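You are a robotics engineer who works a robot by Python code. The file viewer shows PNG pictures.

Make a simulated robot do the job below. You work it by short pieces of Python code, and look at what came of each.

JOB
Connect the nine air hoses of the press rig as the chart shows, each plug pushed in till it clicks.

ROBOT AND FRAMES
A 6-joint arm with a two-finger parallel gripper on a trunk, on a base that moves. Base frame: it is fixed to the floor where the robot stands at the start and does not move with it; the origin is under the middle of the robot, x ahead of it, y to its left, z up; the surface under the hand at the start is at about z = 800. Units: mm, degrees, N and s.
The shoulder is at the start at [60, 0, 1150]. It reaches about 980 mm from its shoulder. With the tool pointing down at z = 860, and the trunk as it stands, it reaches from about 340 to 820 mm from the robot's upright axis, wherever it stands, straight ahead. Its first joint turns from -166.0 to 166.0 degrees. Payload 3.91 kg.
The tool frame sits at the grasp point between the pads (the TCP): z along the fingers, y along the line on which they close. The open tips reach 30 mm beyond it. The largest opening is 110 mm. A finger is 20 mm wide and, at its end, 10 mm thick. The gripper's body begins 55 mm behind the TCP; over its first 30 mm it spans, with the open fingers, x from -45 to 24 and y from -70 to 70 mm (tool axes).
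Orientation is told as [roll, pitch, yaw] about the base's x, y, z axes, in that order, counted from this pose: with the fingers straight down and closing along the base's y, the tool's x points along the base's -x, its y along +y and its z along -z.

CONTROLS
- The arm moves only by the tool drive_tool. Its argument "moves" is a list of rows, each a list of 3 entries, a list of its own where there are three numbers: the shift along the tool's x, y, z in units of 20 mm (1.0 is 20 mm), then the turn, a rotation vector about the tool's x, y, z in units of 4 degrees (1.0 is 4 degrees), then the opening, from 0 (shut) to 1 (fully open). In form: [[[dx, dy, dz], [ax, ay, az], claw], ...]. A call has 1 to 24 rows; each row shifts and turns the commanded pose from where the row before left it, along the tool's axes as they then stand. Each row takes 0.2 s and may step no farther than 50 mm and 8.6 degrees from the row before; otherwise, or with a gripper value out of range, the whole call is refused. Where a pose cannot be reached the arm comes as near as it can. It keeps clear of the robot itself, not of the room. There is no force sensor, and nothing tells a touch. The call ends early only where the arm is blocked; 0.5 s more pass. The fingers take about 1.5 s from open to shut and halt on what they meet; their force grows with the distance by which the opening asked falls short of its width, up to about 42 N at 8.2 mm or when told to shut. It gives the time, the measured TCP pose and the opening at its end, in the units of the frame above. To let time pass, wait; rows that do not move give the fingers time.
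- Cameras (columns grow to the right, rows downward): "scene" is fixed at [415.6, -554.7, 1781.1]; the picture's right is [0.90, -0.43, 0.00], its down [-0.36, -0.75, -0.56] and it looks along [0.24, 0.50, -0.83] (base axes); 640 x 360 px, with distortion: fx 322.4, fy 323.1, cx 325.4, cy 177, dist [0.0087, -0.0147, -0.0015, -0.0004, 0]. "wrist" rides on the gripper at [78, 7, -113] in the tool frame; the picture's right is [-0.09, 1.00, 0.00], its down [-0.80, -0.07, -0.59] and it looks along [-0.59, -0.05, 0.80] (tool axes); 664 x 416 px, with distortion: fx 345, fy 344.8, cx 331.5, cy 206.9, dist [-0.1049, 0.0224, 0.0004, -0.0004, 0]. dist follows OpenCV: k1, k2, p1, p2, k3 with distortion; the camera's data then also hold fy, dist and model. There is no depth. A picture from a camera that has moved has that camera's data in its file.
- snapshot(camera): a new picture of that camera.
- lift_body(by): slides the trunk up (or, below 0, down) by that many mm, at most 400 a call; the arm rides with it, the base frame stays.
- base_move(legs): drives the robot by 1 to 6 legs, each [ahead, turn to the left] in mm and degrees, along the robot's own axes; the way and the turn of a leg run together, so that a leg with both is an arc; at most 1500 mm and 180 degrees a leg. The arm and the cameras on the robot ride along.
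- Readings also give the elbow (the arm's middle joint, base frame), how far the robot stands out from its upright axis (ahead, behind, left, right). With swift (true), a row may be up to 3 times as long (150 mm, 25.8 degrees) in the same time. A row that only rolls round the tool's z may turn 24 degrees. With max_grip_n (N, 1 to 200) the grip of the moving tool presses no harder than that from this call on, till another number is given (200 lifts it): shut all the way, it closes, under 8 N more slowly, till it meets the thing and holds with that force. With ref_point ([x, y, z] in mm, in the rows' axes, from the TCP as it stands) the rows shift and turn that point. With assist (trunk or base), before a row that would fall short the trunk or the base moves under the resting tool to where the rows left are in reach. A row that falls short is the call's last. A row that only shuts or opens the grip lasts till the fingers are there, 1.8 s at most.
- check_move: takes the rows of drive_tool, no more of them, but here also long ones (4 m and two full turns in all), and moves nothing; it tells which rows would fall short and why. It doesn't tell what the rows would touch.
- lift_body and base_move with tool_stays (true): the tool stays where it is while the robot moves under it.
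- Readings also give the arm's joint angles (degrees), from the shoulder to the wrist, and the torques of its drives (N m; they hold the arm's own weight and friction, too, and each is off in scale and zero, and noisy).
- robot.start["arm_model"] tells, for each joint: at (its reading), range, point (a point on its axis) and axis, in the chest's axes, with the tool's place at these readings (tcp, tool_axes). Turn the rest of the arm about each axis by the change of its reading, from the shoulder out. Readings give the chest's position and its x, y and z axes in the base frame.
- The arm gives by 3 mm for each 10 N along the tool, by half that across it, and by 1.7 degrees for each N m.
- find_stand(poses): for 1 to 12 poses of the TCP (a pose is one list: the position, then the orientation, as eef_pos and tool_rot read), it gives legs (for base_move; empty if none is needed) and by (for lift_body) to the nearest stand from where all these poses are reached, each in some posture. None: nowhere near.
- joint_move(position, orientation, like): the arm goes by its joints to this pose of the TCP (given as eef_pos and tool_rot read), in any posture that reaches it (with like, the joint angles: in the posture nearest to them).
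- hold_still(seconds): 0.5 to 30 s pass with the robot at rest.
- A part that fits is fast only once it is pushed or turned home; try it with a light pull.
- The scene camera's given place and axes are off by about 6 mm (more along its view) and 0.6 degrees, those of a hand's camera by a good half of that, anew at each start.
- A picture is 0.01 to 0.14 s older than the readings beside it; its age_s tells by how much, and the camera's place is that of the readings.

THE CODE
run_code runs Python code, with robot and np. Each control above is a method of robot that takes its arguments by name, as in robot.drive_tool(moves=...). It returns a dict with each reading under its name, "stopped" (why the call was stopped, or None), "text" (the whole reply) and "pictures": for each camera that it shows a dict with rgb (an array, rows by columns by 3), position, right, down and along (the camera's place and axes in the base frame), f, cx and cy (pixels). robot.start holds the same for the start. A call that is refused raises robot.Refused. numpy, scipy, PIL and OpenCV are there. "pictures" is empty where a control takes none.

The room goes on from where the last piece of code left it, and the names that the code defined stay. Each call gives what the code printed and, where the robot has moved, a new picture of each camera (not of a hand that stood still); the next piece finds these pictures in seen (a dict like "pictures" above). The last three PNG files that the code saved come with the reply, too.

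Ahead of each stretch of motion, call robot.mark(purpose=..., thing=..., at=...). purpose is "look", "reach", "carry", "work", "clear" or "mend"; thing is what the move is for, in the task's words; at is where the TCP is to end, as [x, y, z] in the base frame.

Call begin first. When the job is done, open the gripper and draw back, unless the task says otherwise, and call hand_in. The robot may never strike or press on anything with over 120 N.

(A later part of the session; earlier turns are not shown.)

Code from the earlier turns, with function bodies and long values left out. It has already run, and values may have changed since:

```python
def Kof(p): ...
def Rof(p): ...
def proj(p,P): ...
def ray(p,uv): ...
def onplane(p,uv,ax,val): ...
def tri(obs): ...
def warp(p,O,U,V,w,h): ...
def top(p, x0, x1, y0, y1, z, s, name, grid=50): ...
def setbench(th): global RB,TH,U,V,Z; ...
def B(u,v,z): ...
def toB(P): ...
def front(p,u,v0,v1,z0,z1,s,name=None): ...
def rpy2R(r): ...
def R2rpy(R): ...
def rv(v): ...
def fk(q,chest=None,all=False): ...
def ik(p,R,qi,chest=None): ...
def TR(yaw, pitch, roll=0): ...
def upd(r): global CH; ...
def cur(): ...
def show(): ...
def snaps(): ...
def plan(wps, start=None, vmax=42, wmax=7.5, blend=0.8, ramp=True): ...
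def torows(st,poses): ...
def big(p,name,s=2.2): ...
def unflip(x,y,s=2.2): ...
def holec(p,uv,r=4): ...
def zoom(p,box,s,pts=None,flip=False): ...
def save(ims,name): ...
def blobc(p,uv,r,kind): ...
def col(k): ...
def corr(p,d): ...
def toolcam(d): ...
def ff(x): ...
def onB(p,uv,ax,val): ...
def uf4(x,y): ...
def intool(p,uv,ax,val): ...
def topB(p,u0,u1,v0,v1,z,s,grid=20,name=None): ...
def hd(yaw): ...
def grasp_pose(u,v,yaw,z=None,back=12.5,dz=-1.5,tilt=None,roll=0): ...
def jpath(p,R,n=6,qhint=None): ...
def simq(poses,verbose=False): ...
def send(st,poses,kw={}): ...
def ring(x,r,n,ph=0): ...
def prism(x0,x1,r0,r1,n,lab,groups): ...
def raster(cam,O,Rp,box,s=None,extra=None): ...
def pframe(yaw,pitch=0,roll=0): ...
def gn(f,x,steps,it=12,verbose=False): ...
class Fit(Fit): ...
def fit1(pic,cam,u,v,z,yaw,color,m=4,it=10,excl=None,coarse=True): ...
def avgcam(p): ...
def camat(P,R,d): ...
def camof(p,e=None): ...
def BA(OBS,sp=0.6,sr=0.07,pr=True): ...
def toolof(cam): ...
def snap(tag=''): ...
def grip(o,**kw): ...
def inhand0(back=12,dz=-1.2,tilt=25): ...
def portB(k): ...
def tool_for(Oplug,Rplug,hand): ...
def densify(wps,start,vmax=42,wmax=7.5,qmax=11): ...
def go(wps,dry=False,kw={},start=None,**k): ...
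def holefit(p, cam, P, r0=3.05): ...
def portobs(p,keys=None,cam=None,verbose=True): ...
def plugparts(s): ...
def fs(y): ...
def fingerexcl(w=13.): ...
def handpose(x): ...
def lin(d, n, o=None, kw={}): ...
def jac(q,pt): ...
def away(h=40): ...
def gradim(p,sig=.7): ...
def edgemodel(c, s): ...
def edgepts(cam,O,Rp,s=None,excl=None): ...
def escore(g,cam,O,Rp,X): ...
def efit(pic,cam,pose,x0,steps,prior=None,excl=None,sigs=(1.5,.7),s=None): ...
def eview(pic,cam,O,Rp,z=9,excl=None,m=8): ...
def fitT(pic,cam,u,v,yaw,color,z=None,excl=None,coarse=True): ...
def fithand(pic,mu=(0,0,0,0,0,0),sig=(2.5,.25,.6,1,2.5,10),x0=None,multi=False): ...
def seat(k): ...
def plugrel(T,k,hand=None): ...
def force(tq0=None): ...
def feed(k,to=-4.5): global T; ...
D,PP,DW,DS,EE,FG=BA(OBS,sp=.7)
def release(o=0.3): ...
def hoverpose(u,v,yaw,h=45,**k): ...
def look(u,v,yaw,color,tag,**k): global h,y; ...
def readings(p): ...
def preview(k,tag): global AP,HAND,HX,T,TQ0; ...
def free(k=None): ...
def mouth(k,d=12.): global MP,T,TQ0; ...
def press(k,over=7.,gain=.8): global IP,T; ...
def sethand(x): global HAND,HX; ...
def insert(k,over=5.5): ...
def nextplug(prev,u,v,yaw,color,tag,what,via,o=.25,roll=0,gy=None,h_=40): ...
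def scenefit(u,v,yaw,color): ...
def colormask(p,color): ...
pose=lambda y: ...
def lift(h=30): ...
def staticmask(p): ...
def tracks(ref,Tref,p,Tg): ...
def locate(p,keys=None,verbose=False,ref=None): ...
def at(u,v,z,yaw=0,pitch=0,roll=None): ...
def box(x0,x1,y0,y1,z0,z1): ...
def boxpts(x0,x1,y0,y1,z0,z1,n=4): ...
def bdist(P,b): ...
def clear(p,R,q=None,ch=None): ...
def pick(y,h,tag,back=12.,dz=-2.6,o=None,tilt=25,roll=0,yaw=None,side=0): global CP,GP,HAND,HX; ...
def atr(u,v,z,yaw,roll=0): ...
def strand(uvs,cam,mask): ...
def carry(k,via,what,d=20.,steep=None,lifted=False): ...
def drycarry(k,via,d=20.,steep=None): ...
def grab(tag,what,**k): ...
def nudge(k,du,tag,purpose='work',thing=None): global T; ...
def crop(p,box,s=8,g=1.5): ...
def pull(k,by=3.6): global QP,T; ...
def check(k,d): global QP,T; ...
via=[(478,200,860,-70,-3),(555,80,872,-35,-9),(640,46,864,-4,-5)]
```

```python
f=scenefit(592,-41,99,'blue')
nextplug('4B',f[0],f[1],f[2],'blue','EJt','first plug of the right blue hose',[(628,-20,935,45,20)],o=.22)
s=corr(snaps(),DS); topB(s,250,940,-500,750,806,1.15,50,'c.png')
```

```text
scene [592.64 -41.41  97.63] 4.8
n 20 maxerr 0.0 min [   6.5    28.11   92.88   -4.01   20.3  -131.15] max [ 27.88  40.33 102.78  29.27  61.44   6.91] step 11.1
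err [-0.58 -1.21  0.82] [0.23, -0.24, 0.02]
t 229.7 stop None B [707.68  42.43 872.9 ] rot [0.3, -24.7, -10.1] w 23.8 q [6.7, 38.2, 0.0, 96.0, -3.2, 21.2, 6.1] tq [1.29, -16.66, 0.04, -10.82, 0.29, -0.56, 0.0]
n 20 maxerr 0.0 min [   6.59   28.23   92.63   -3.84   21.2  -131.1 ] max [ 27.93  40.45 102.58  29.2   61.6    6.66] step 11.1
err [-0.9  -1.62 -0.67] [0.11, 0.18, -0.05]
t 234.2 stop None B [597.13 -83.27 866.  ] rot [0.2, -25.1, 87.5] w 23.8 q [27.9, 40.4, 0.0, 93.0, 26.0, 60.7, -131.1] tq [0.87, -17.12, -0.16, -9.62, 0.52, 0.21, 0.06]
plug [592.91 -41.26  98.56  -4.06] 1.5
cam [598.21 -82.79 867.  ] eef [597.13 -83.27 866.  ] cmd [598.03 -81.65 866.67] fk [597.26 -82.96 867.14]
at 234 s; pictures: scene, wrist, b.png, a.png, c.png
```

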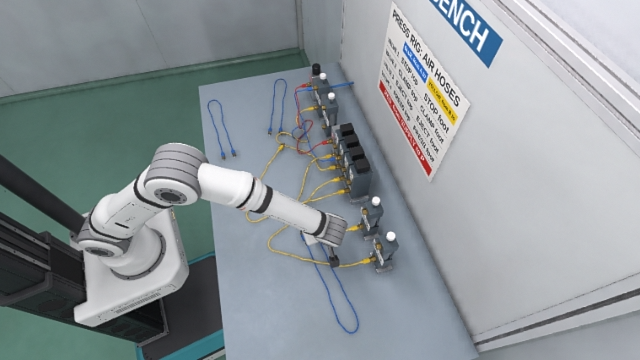

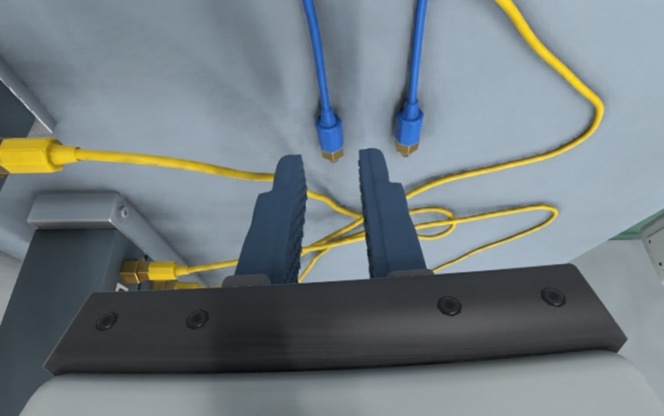

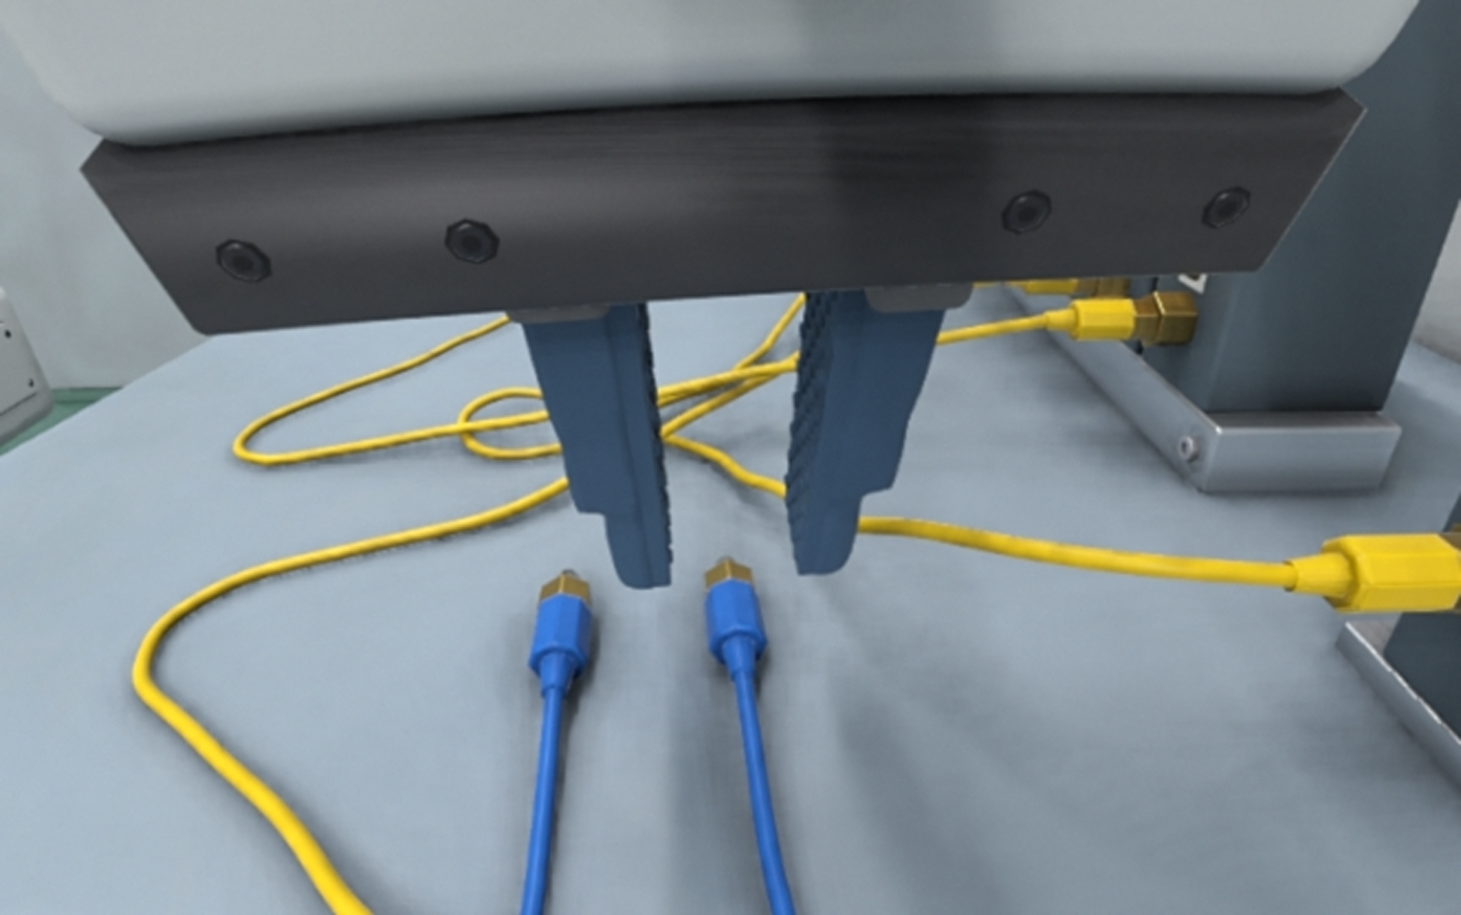

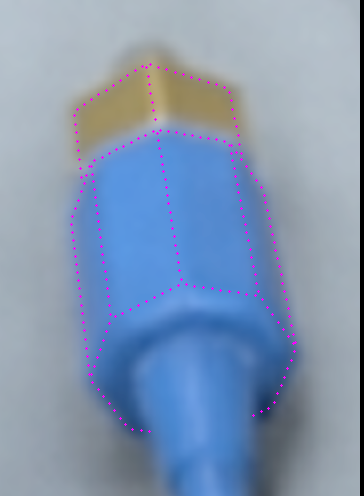

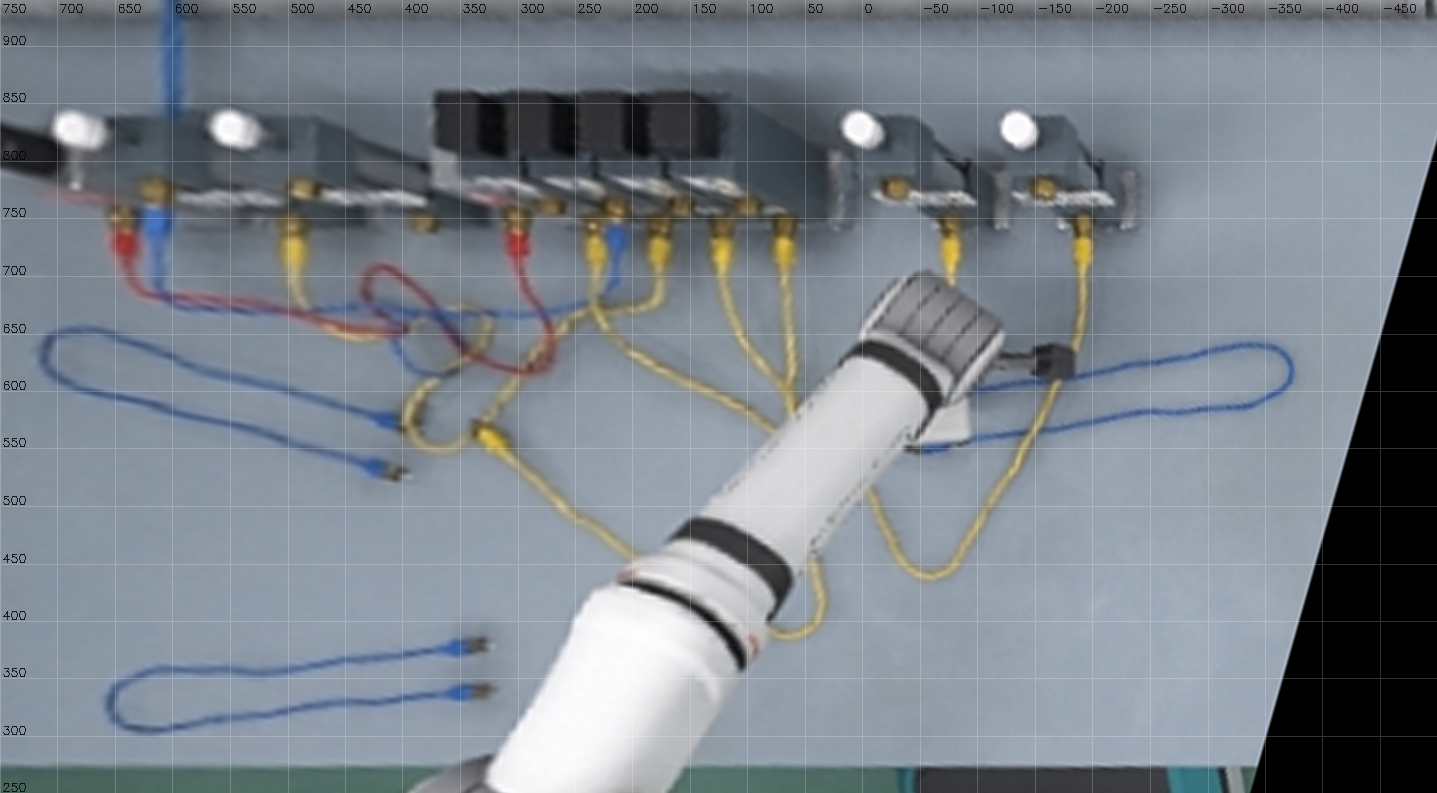

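```python
im=grab('EJt','first plug of the right blue hose')
via=[(600,-100,905,62,-3),(640,-185,948,15,-5)]
drycarry('EJt',via)
```

```text
[('white/STl', 74.0), ('white/ST', 78.0), ('rail/STl', 78.7), ('rail/ST', 82.7), ('white/STk', 98.8), ('white/EJ', 99.1)]
n 6 maxerr 0.0 min [  26.08   40.4    93.     26.     56.29 -132.95] max [  27.9    43.24   94.69   27.51   60.7  -131.1 ] step 1.2
err [-0.18 -0.46  1.98] [0.0, -0.0, -0.26]
t 236.4 stop None B [596.18 -64.66 831.8 ] rot [0.0, -25.0, 88.3] w 12.6 q [26.1, 43.0, 0.0, 94.9, 27.6, 56.3, -132.8] tq [0.77, -15.77, 0.03, -7.93, 0.44, -0.01, 0.02]
cam [596.08 -63.93 832.32] eef [596.18 -64.66 831.8 ] cmd [596.37 -64.2  829.82] fk [595.35 -63.99 831.48]
dtq [-0.1   1.35  0.19  1.69 -0.08 -0.22 -0.04]
hand [ 1.04  0.08 -0.46  0.78  0.95 -1.29] 1.41
n 20 maxerr 0.0 min [  26.06   27.14   81.88   12.86   37.17 -132.8 ] max [ 33.44  43.   100.28  28.1   58.13 -28.89] step 8.8
end q [ 30.65  36.02   0.    81.88  12.86  40.15 -28.89] [('plug/EJ', 0.0), ('tips/EJ', 8.8), ('plug/EJk', 11.4), ('tips/EJk', 21.8), ('fing/EJ', 23.3), ('fing/EJk', 32.0)]
[('white/STl', 74.0), ('white/STl', 74.6), ('white/STl', 78.8), ('white/STl', 86.4), ('white/ST', 91.7), ('rail/ST', 96.3), ('rail/ST', 101.4), ('rail/ST', 108.3), ('rail/EJ', 106.8), ('rail/EJ', 107.3), ('plug/STl', 104.3), ('plug/STl', 99.6), ('plug/EJ', 95.9), ('plug/EJ', 85.1), ('plug/EJ', 67.9), ('plug/EJ', 49.2), ('plug/EJ', 34.1), ('plug/EJ', 17.7), ('plug/EJ', 1.3), ('plug/EJ', 0.0)]
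at 236 s; pictures: scene, wrist, b.png
```

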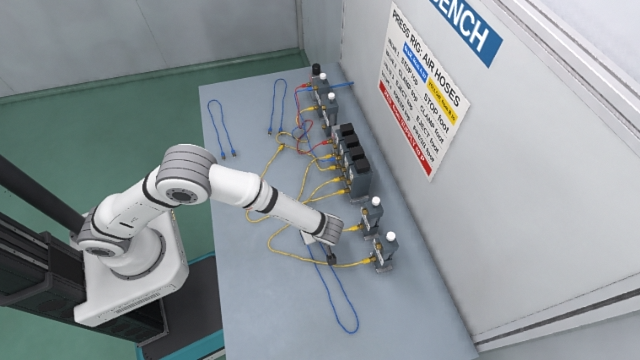

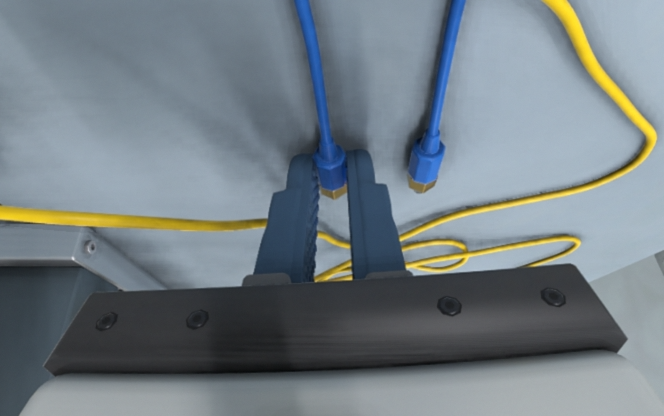

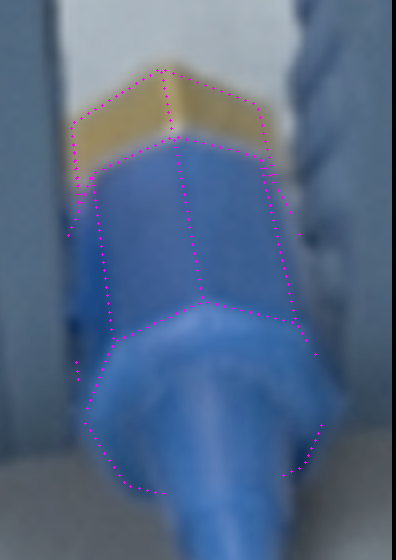

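```python
x=carry('EJt',via,'blue hose to EJECT top')
```

```text
n 20 maxerr 0.0 min [  26.06   27.17   86.38   13.79   37.01 -132.8 ] max [ 33.47  43.   100.26  28.11  58.17 -30.51] step 8.5
err [0.07 0.81 1.19] [-0.1, -0.04, 0.06]
t 240.7 stop None B [ 688.96 -204.37  975.2 ] rot [-0.1, -24.1, -9.9] w 12.6 q [31.2, 33.2, 0.0, 86.7, 13.7, 38.2, -30.3] tq [1.19, -16.54, -0.11, -11.73, 0.37, -0.54, -0.01]
STt [541.   189.31] [-1.67 -0.04] [  3.02   0.54 209.  ] True
EJt [333.4  204.22] [-2.12 -0.07] [  2.98   1.79 147.  ] True
locate ['STt', 'EJt'] tracks 0 shift [ 0.3   1.08 -0.05] [-0.01  0.    0.01] res med/max [0.02 0.03]
cam [ 689.55 -204.23  975.25] eef [ 688.96 -204.37  975.2 ] cmd [ 688.88 -205.17  974.01] fk [ 688.53 -203.66  974.63]
hand now [ 0.81  0.13 -0.39  1.19  1.03 -0.89] was [ 1.04  0.   -0.46  0.    0.95 -1.29] 1.3
plug-seat [-19.43   1.63   0.78] yaw 0.00 pitch 0.04
at 241 s; pictures: scene, wrist, a.png, c.png
```

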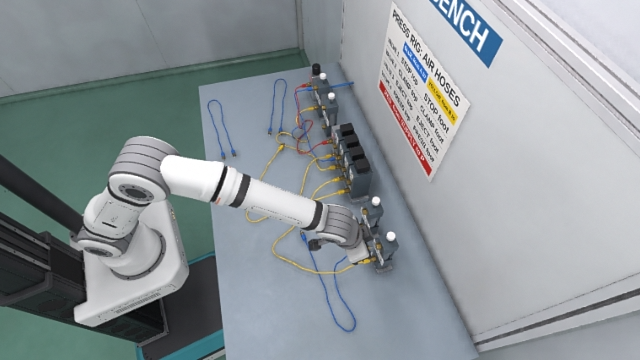

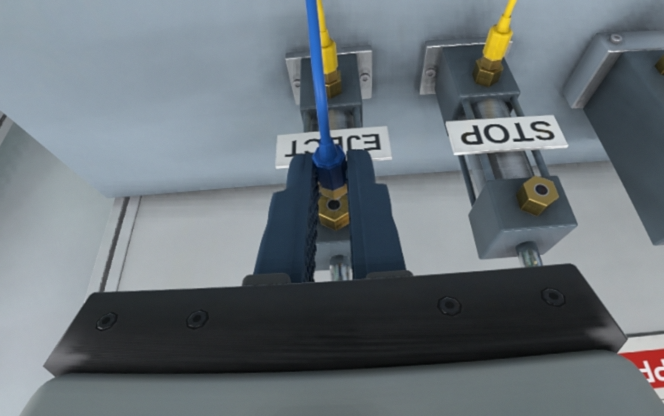

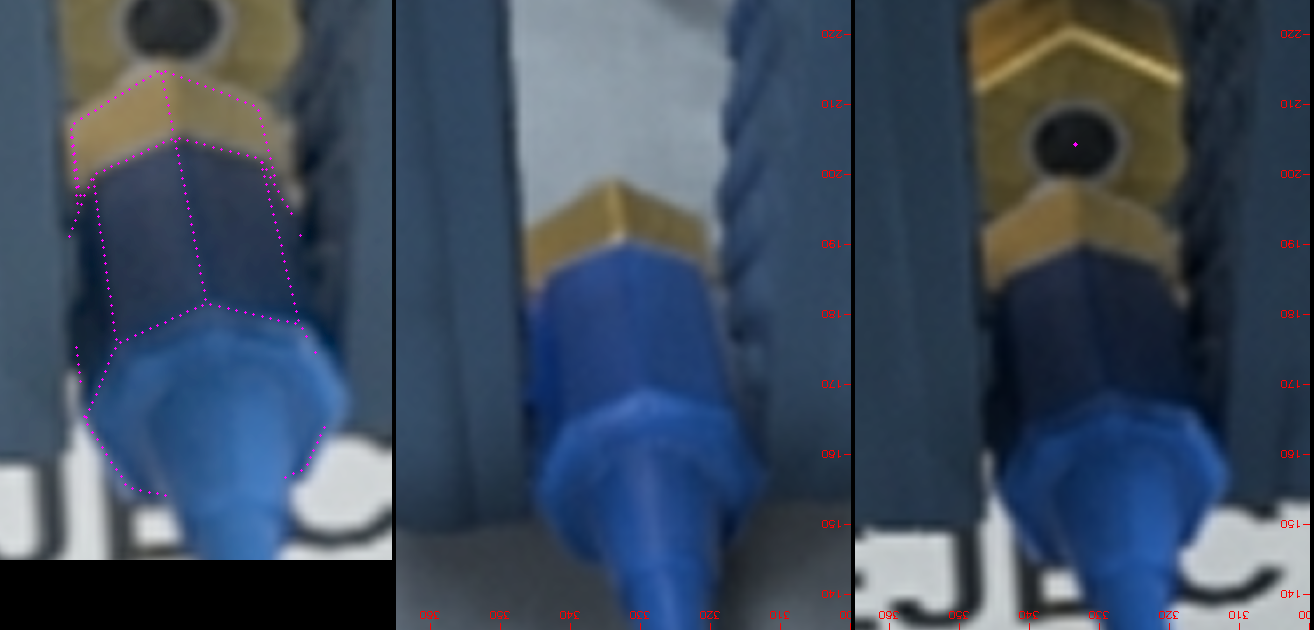

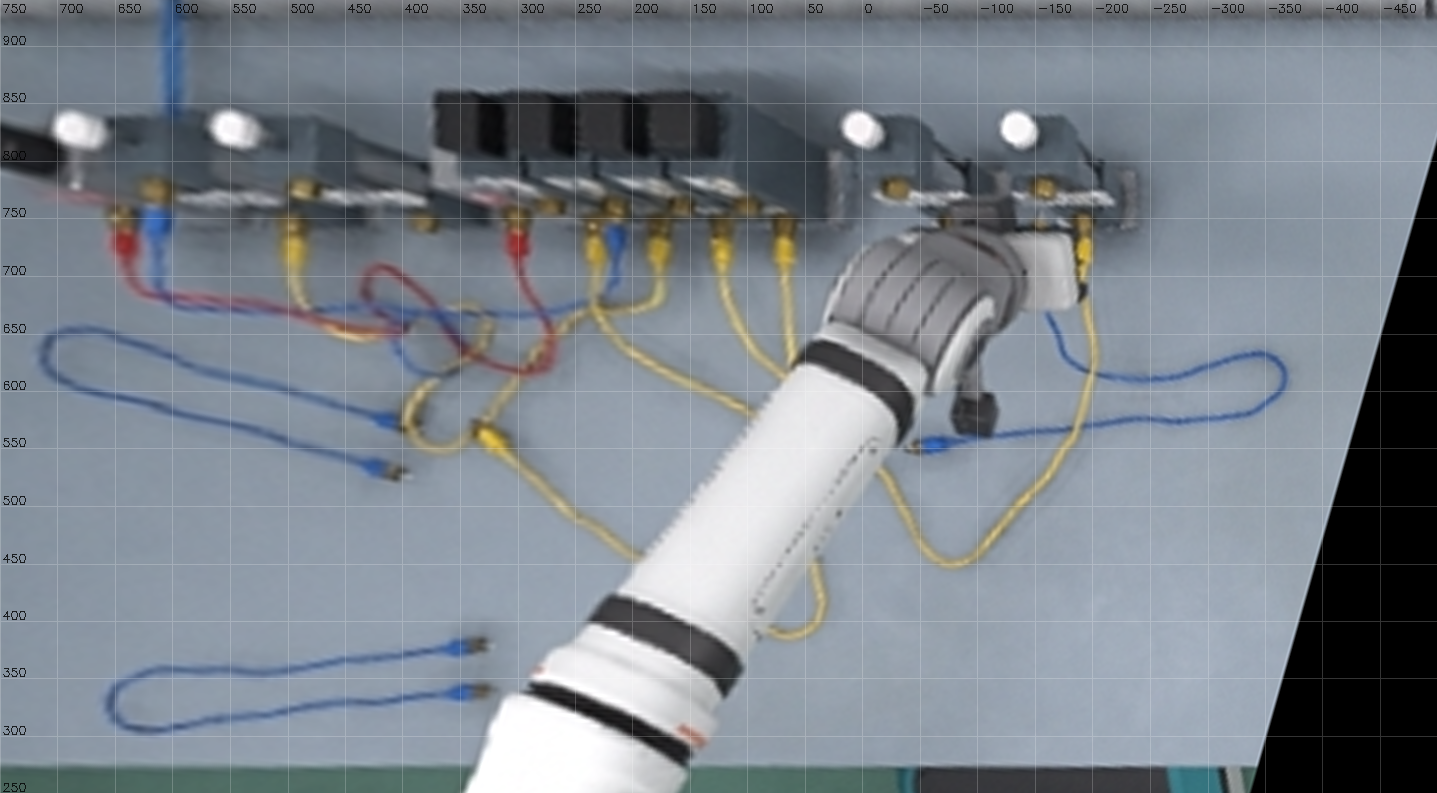

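```python
insert('EJt')
```

```text
err [-1.37 -0.68 -0.41] [-0.19, -0.02, 0.02]
t 241.7 stop None B [ 695.51 -205.85  973.6 ] rot [-0.2, -24.1, -9.9] w 12.6 q [31.2, 34.3, 0.0, 85.0, 13.4, 38.8, -30.0] tq [0.92, -17.19, 0.06, -11.55, 0.37, -0.7, 0.01]
locate ['STt'] tracks 82 shift [ 0.48  0.2  -0.16] [ 0.07  0.03 -0.  ] res med/max [0.22 2.88]
plug-seat [-12.08  -0.32  -0.66] yaw 0.00 pitch -0.03
err [-6.22 -1.53  1.12] [0.33, 0.29, 0.02]
t 243.7 stop None B [ 708.16 -206.77  974.5 ] rot [0.3, -23.7, -10.1] w 12.6 q [30.8, 36.3, 0.0, 81.4, 12.9, 41.0, -28.8] tq [-1.33, -18.09, 0.05, -16.83, 1.34, -3.27, -0.01]
force [13.45 -0.73  0.84]
locate ['STt'] tracks 81 shift [ 0.25  0.95 -0.67] [ 0.18  0.14 -0.03] res med/max [0.43 3.87]
plug-seat [-0.84  0.06 -0.48] yaw -0.07 pitch -0.60
err [ 2.59 -1.42  0.92] [0.15, -0.69, 0.02]
t 244.6 stop None B [ 707.64 -206.66  974.  ] rot [0.3, -24.7, -10.1] w 12.6 q [31.0, 35.4, 0.0, 83.1, 14.0, 39.1, -30.0] tq [2.27, -17.65, -0.04, -9.15, -0.08, 1.13, 0.01]
force [-9.94  1.21  1.58]
locate ['STt'] tracks 82 shift [-0.13  0.99 -0.35] [ 0.12  0.09 -0.01] res med/max [0.46 4.04]
plug-seat [-0.77  0.09 -0.44] yaw -0.04 pitch 0.50
HOLDS EJt
at 245 s; pictures: scene, wrist, a.png
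```

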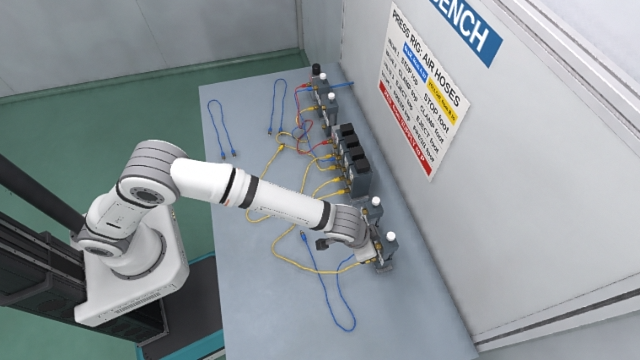

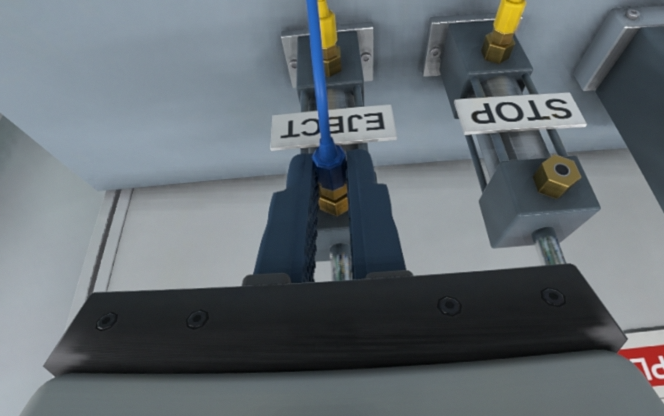

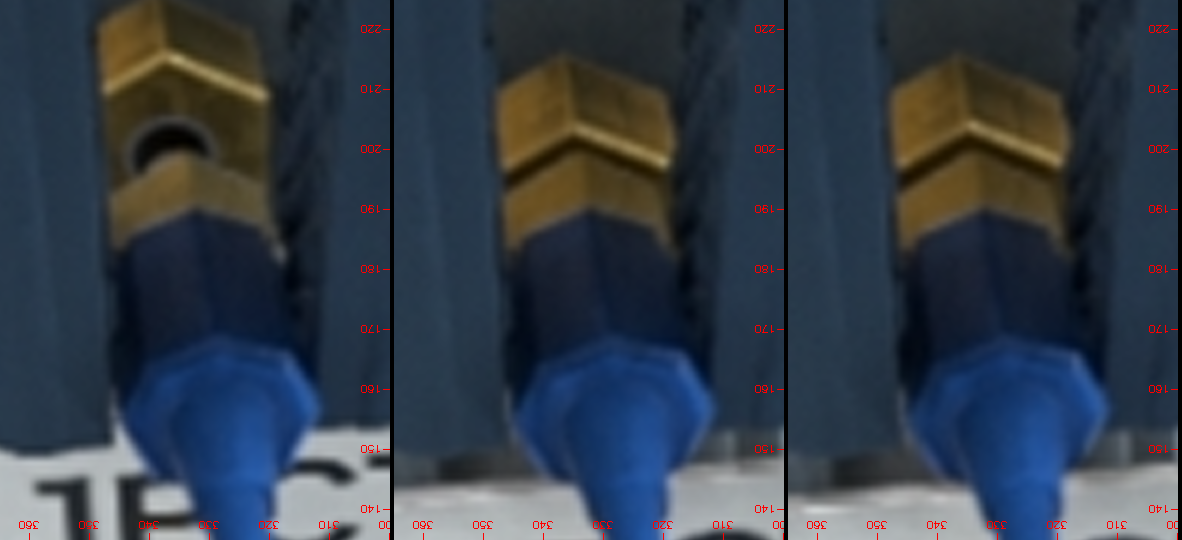

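```python
f=scenefit(551,-47.7,99,'blue')
nextplug('EJt',f[0],f[1],f[2],'blue','3A','second plug of the blue hose from EJECT top',[(595,-145,985,48,22)],o=.24)
s=corr(snaps(),DS); topB(s,250,940,-500,750,806,1.15,50,'c.png')
```

```text
scene [551.13 -47.51  98.6 ] 4.9
n 19 maxerr 0.0 min [  29.62   25.04   83.1    13.16   39.1  -135.22] max [ 33.54  36.15 101.14  28.27  59.74 -29.42] step 9.4
err [-1.21 -0.73  0.74] [0.37, -0.02, -0.04]
t 245.4 stop None B [ 706.69 -205.91  974.1 ] rot [0.4, -24.0, -10.2] w 26.6 q [31.0, 35.7, 0.0, 82.4, 13.7, 40.2, -29.7] tq [0.95, -16.86, -0.22, -12.24, 0.27, -0.43, 0.05]
n 19 maxerr 0.0 min [  29.69   25.49   82.4    13.07   40.02 -135.29] max [ 33.6   36.61 100.78  28.27  59.68 -29.29] step 9.4
err [ 0.54  0.89 -1.37] [0.2, -0.19, -0.08]
t 249.4 stop None B [557.74 -86.77 865.3 ] rot [-0.2, -25.2, 88.6] w 26.6 q [29.6, 36.5, 0.0, 100.8, 26.5, 57.9, -135.3] tq [0.99, -16.01, -0.02, -8.89, 0.59, 0.25, 0.06]
plug [552.2  -48.4   98.21   1.87] 1.49
cam [559.52 -86.77 865.89] eef [557.74 -86.77 865.3 ] cmd [557.2  -87.66 866.67] fk [558.09 -85.89 867.99]
at 249 s; pictures: scene, wrist, b.png, a.png, c.png
```

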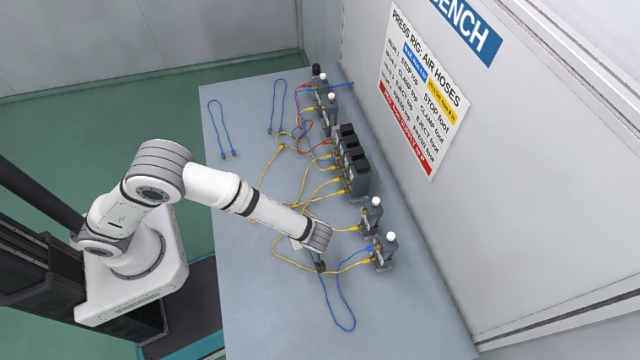

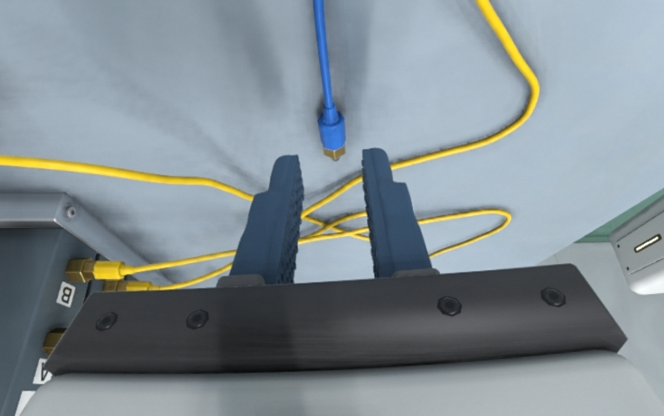

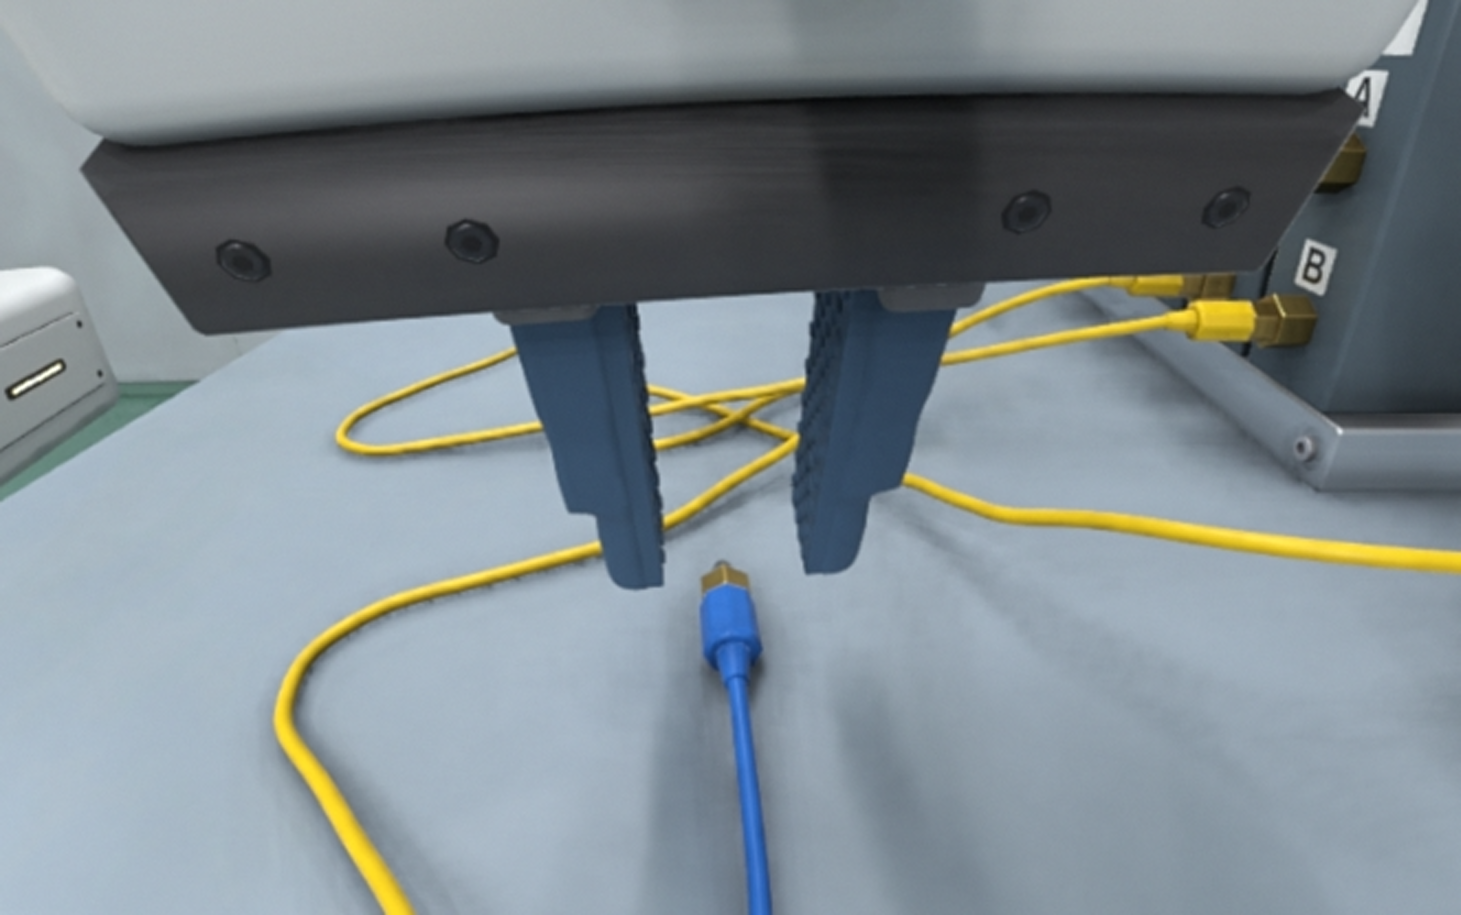

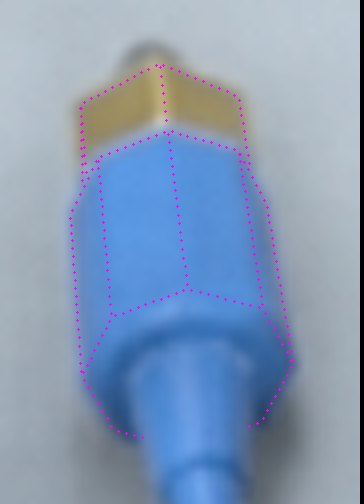

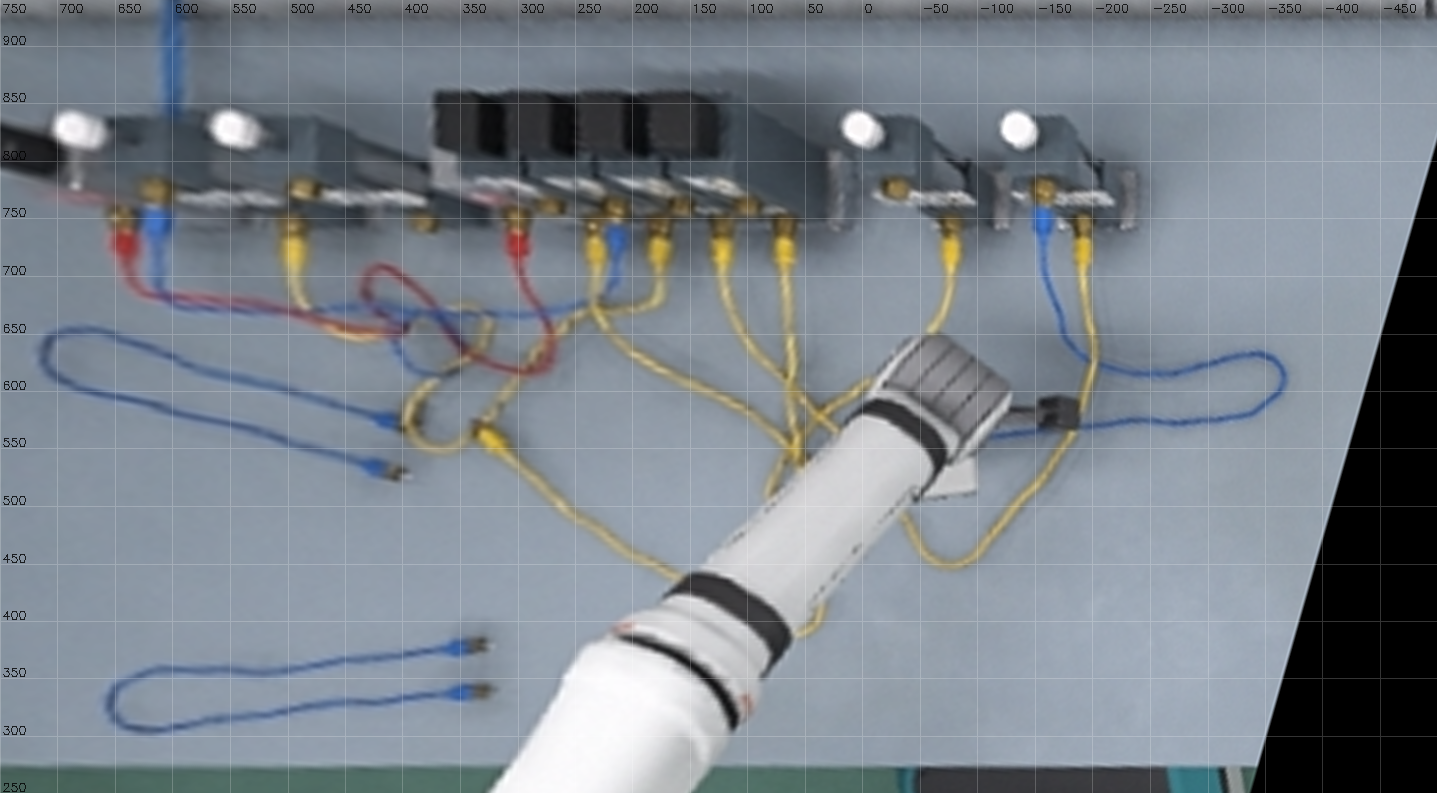

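```python
im=grab('3A','second plug of the blue hose from EJECT top')
via=[(560,45,888,62,-5),(622,94,905,14,-8)]
drycarry('3A',via)
```

```text
[('white/STl', 115.2), ('white/ST', 119.6), ('rail/STl', 119.8), ('rail/ST', 123.8), ('white/EJ', 130.7), ('white/STk', 138.1)]
n 5 maxerr 0.0 min [  28.15   36.5   100.8    26.5    52.95 -136.65] max [  29.6    39.52  102.77   28.33   57.9  -135.3 ] step 1.8
err [-1.82 -0.48  2.88] [0.19, -0.19, 0.21]
t 251.4 stop None B [553.69 -71.84 832.7 ] rot [-0.2, -25.2, 88.5] w 12.5 q [28.2, 39.0, 0.0, 103.2, 28.5, 53.2, -137.0] tq [0.97, -16.15, -0.08, -8.51, 0.49, 0.38, 0.04]
cam [554.04 -71.93 832.64] eef [553.69 -71.84 832.7 ] cmd [555.51 -71.36 829.82] fk [553.29 -70.37 833.11]
dtq [-0.02 -0.14 -0.06  0.38 -0.1   0.13 -0.02]
hand [ 0.57  0.   -0.51  0.08  0.61 -4.74] 1.4
n 22 maxerr 0.0 min [   1.04   22.26   92.73   -8.59   24.9  -137.  ] max [ 28.2   39.16 114.84  31.4   54.28  15.88] step 11.1
end q [ 1.59 34.85  0.   92.73 -7.3  28.44 14.11] [('plug/valves', 0.0), ('tips/valves', 10.2), ('motor/sol', 21.7), ('fing/valves', 22.6), ('motor/valves', 35.5), ('fing/sol', 40.8)]
[('white/STl', 115.2), ('white/STl', 115.6), ('white/STl', 119.1), ('white/STl', 126.1), ('rail/STl', 132.5), ('rail/STl', 139.3), ('rail/valves', 142.4), ('rail/valves', 141.6), ('rail/valves', 138.0), ('rail/valves', 133.9), ('rail/valves', 130.7), ('rail/valves', 128.1), ('motor/valves', 124.4), ('motor/valves', 119.1), ('plug/valves', 110.3), ('plug/valves', 93.7), ('plug/valves', 70.8), ('plug/valves', 50.5), ('plug/valves', 34.1), ('plug/valves', 18.2), ('plug/valves', 2.8), ('plug/valves', 0.0)]
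at 251 s; pictures: scene, wrist, b.png
```

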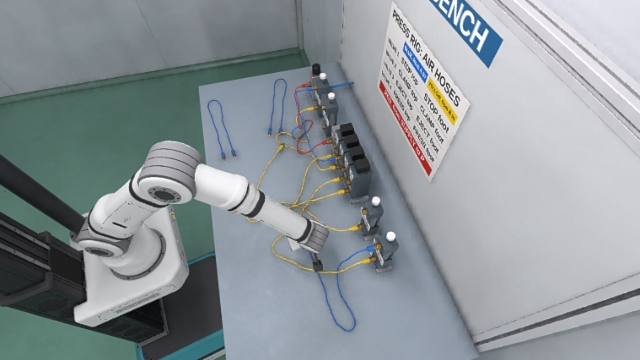

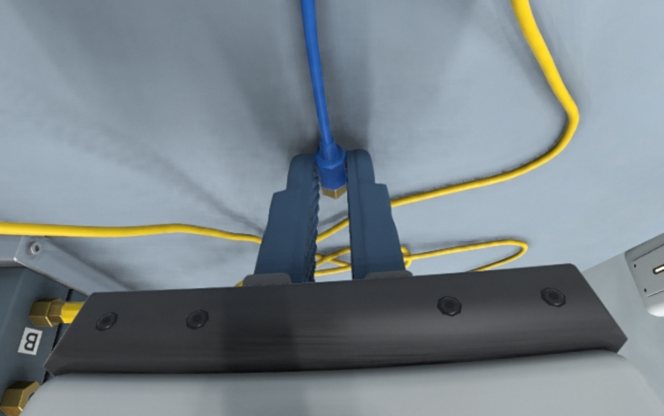

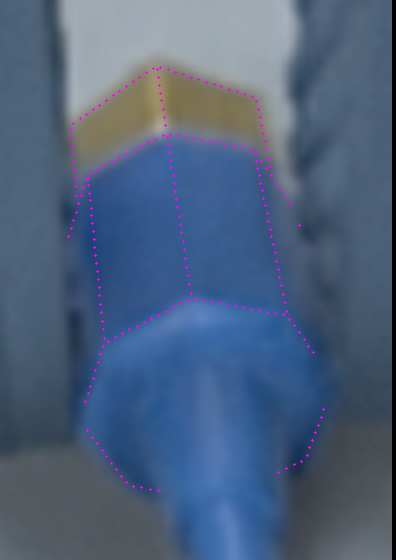

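```python
x=carry('3A',via,'blue hose from EJECT top to V3 A')
```

```text
n 21 maxerr 0.0 min [   0.99   22.26   97.05   -8.48   24.84 -137.  ] max [ 28.2   39.16 114.9   31.41  54.33  15.76] step 11.1
err [-2.28 -1.88  4.15] [-0.05, -0.3, 0.0]
t 256.1 stop None B [687.    93.52 929.1 ] rot [0.0, -24.7, -10.0] w 12.5 q [1.3, 31.9, 0.0, 97.4, -8.1, 26.6, 15.1] tq [1.0, -16.29, 0.03, -10.56, 0.11, -0.73, 0.03]
1A [531.73 188.66] [-1.46  0.53] [  2.97   0.41 176.  ] True
3A [337.77 202.62] [-1.33  0.49] [  2.93   1.47 130.  ] True
4A [242.39 209.44] [-1.11  0.28] [  3.01   0.76 180.  ] True
locate ['1A', '3A', '4A'] tracks 0 shift [-0.27  0.71 -0.04] [-0.02  0.01  0.02] res med/max [0.07 0.07]
cam [687.2   93.26 927.99] eef [687.    93.52 929.1 ] cmd [689.28  95.4  924.95] fk [687.52  94.85 928.8 ]
hand now [ 0.31 -0.02 -0.48  0.39  0.47 -9.4 ] was [ 0.57  0.   -0.51  0.    0.61 -4.74] 1.12
plug-seat [-21.67  -0.64   2.41] yaw 0.04 pitch 0.14
at 256 s; pictures: scene, wrist, a.png, c.png
```

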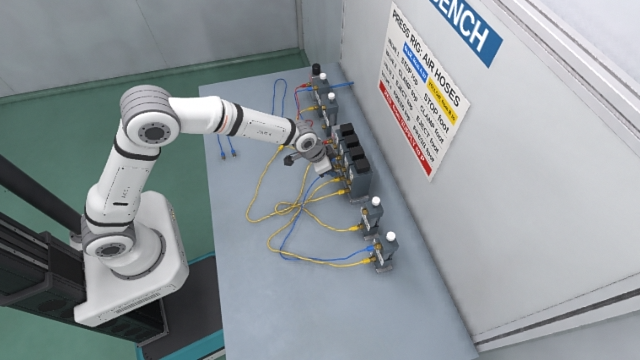

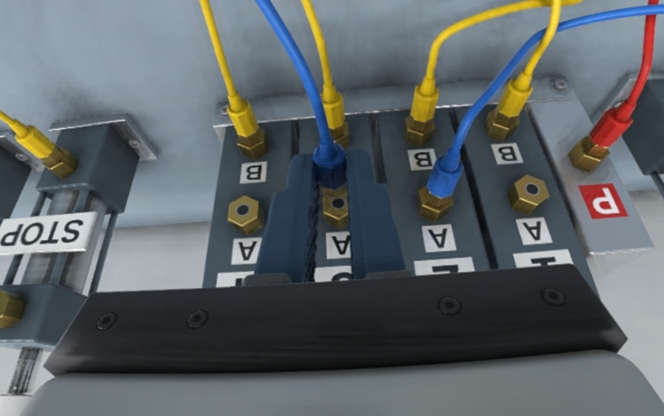

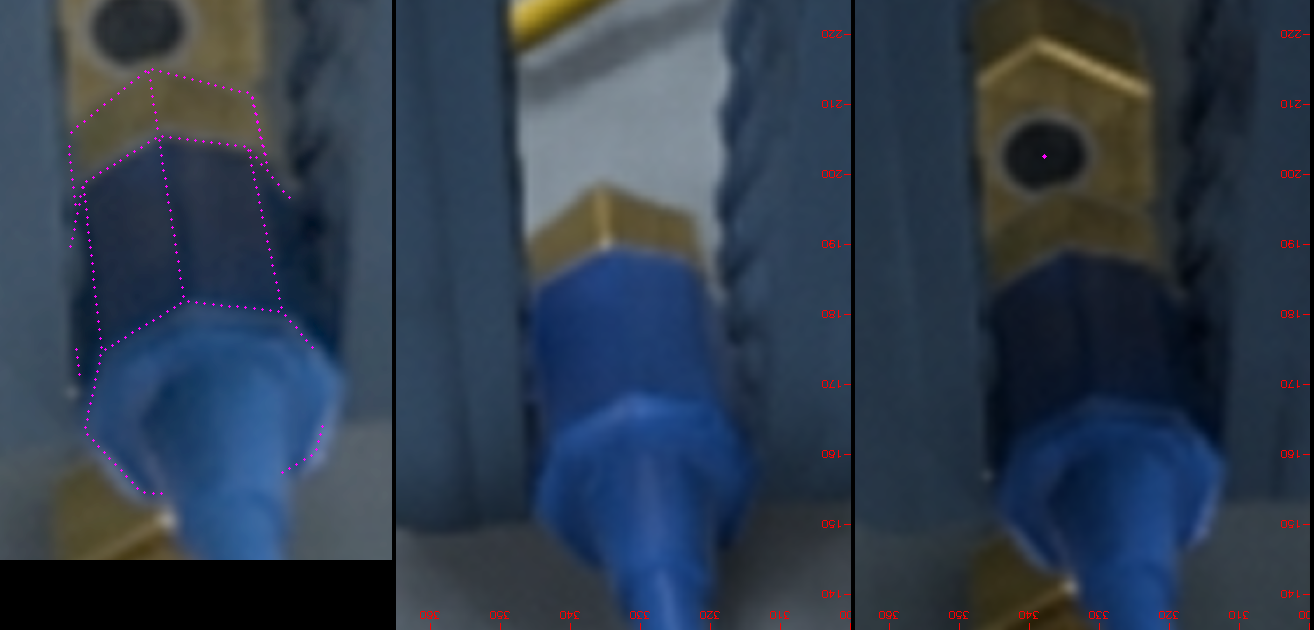

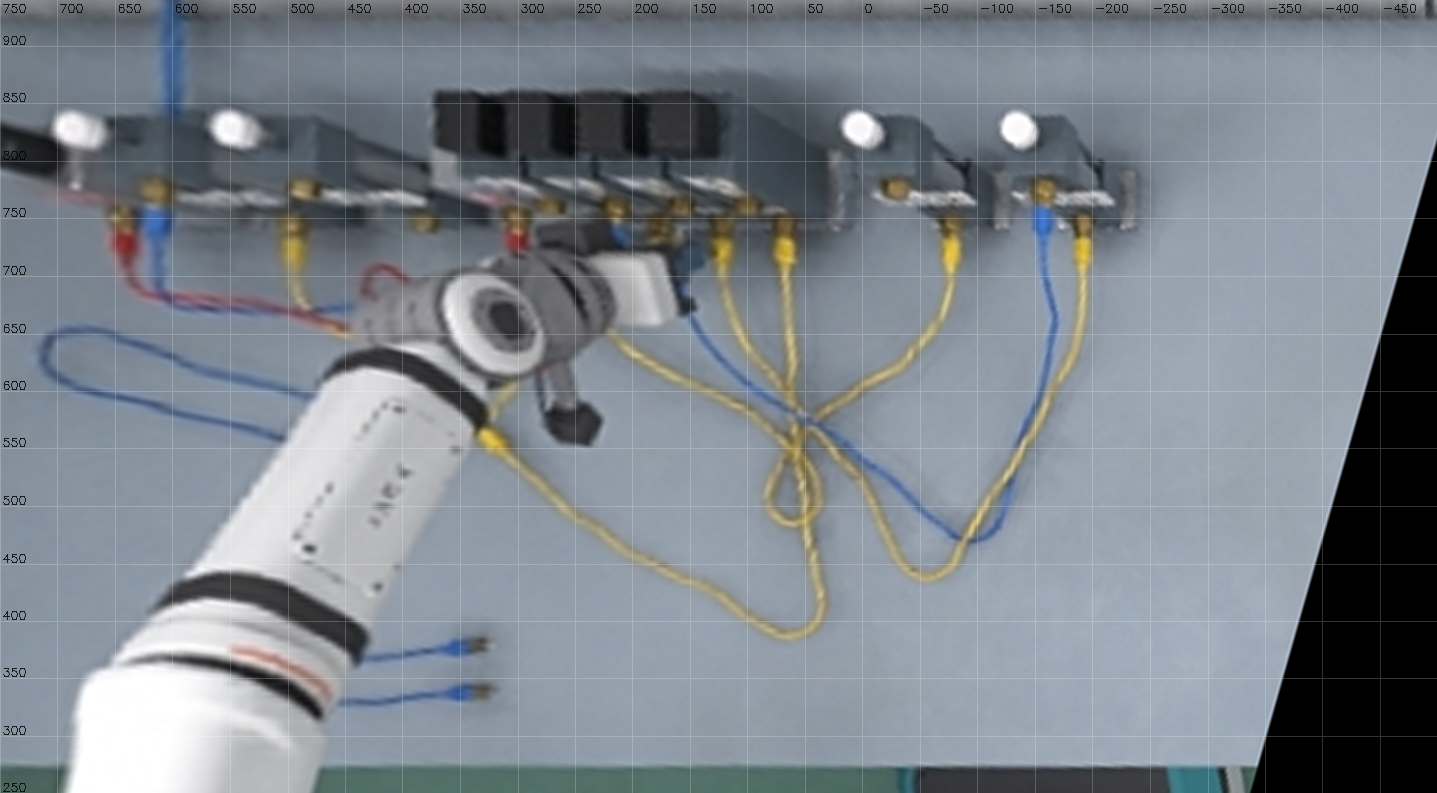

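```python
insert('3A',6.)
```

```text
err [ 0.06 -1.78  0.35] [0.16, 0.37, 0.14]
t 257.1 stop None B [697.34  93.61 925.3 ] rot [0.1, -24.0, -9.9] w 12.5 q [1.5, 33.4, 0.0, 95.0, -7.1, 27.9, 14.0] tq [1.11, -16.09, 0.13, -11.02, 0.16, -0.73, 0.04]
locate ['1A', '4A'] tracks 118 shift [-0.13  0.32  0.1 ] [-0.02  0.02 -0.04] res med/max [0.19 2.99]
plug-seat [-12.42  -0.73   0.01] yaw 0.05 pitch -0.31
err [-8.18  0.59  1.05] [-0.01, 1.01, -0.28]
t 259.2 stop None B [707.1   95.84 925.5 ] rot [-0.2, -23.4, -10.2] w 12.5 q [1.5, 35.2, 0.0, 91.7, -7.0, 30.1, 14.1] tq [2.13, -16.95, -0.04, -22.02, -0.32, -6.22, -0.03]
force [27.78  2.01 -2.14]
locate ['1A', '4A'] tracks 112 shift [ 0.29 -0.02  0.54] [-0.02 -0.01 -0.14] res med/max [0.35 1.77]
plug-seat [-2.11 -0.04  0.7 ] yaw -0.39 pitch -0.96
err [ 2.82 -0.54  0.85] [-0.11, -0.6, -0.2]
t 260.1 stop None B [707.    94.71 925.  ] rot [0.0, -25.0, -10.2] w 12.5 q [1.4, 34.3, 0.0, 93.7, -8.0, 27.5, 15.1] tq [-0.21, -15.44, -0.1, -8.47, 0.44, 0.26, 0.03]
force [-5.3   1.33 -0.45]
locate ['1A', '4A'] tracks 113 shift [0.05 0.65 0.45] [ 0.01  0.   -0.17] res med/max [0.35 1.39]
plug-seat [-2.13 -0.03  0.62] yaw -0.35 pitch 0.60
HOLDS 3A
at 260 s; pictures: scene, wrist, a.png
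```

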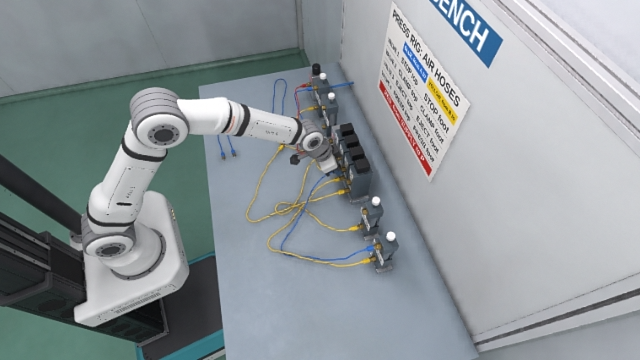

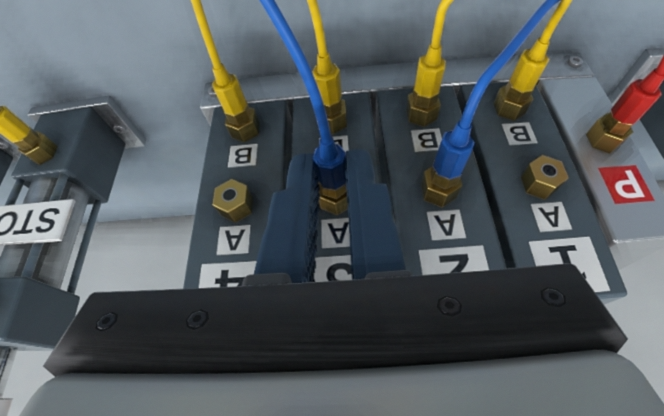

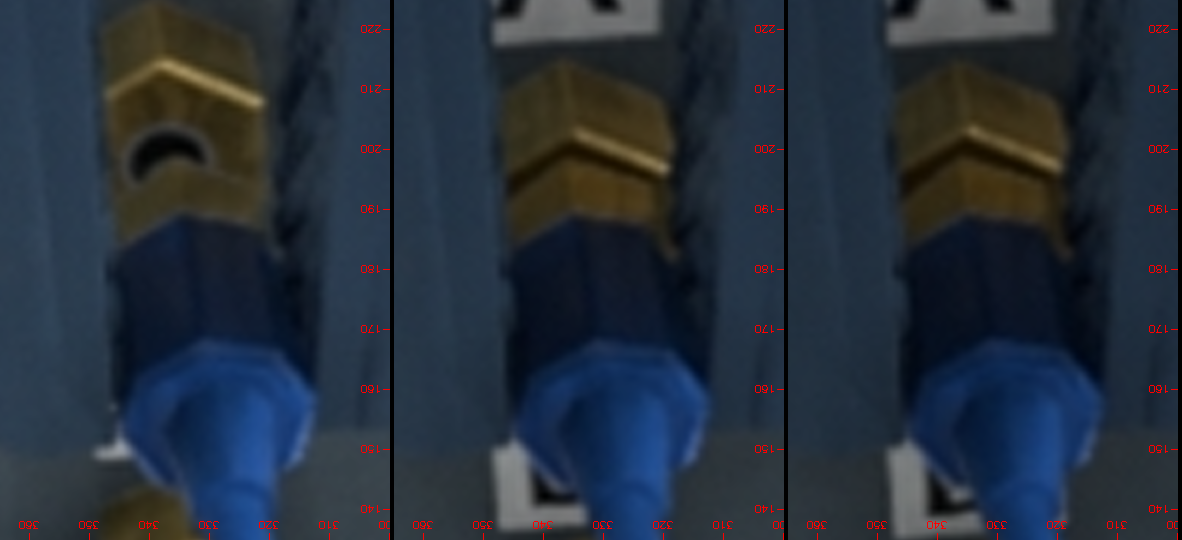

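```python
topB(s,480,780,200,520,808,3.5,20,'c.png')
```

```text
at 260 s; pictures: c.png
```

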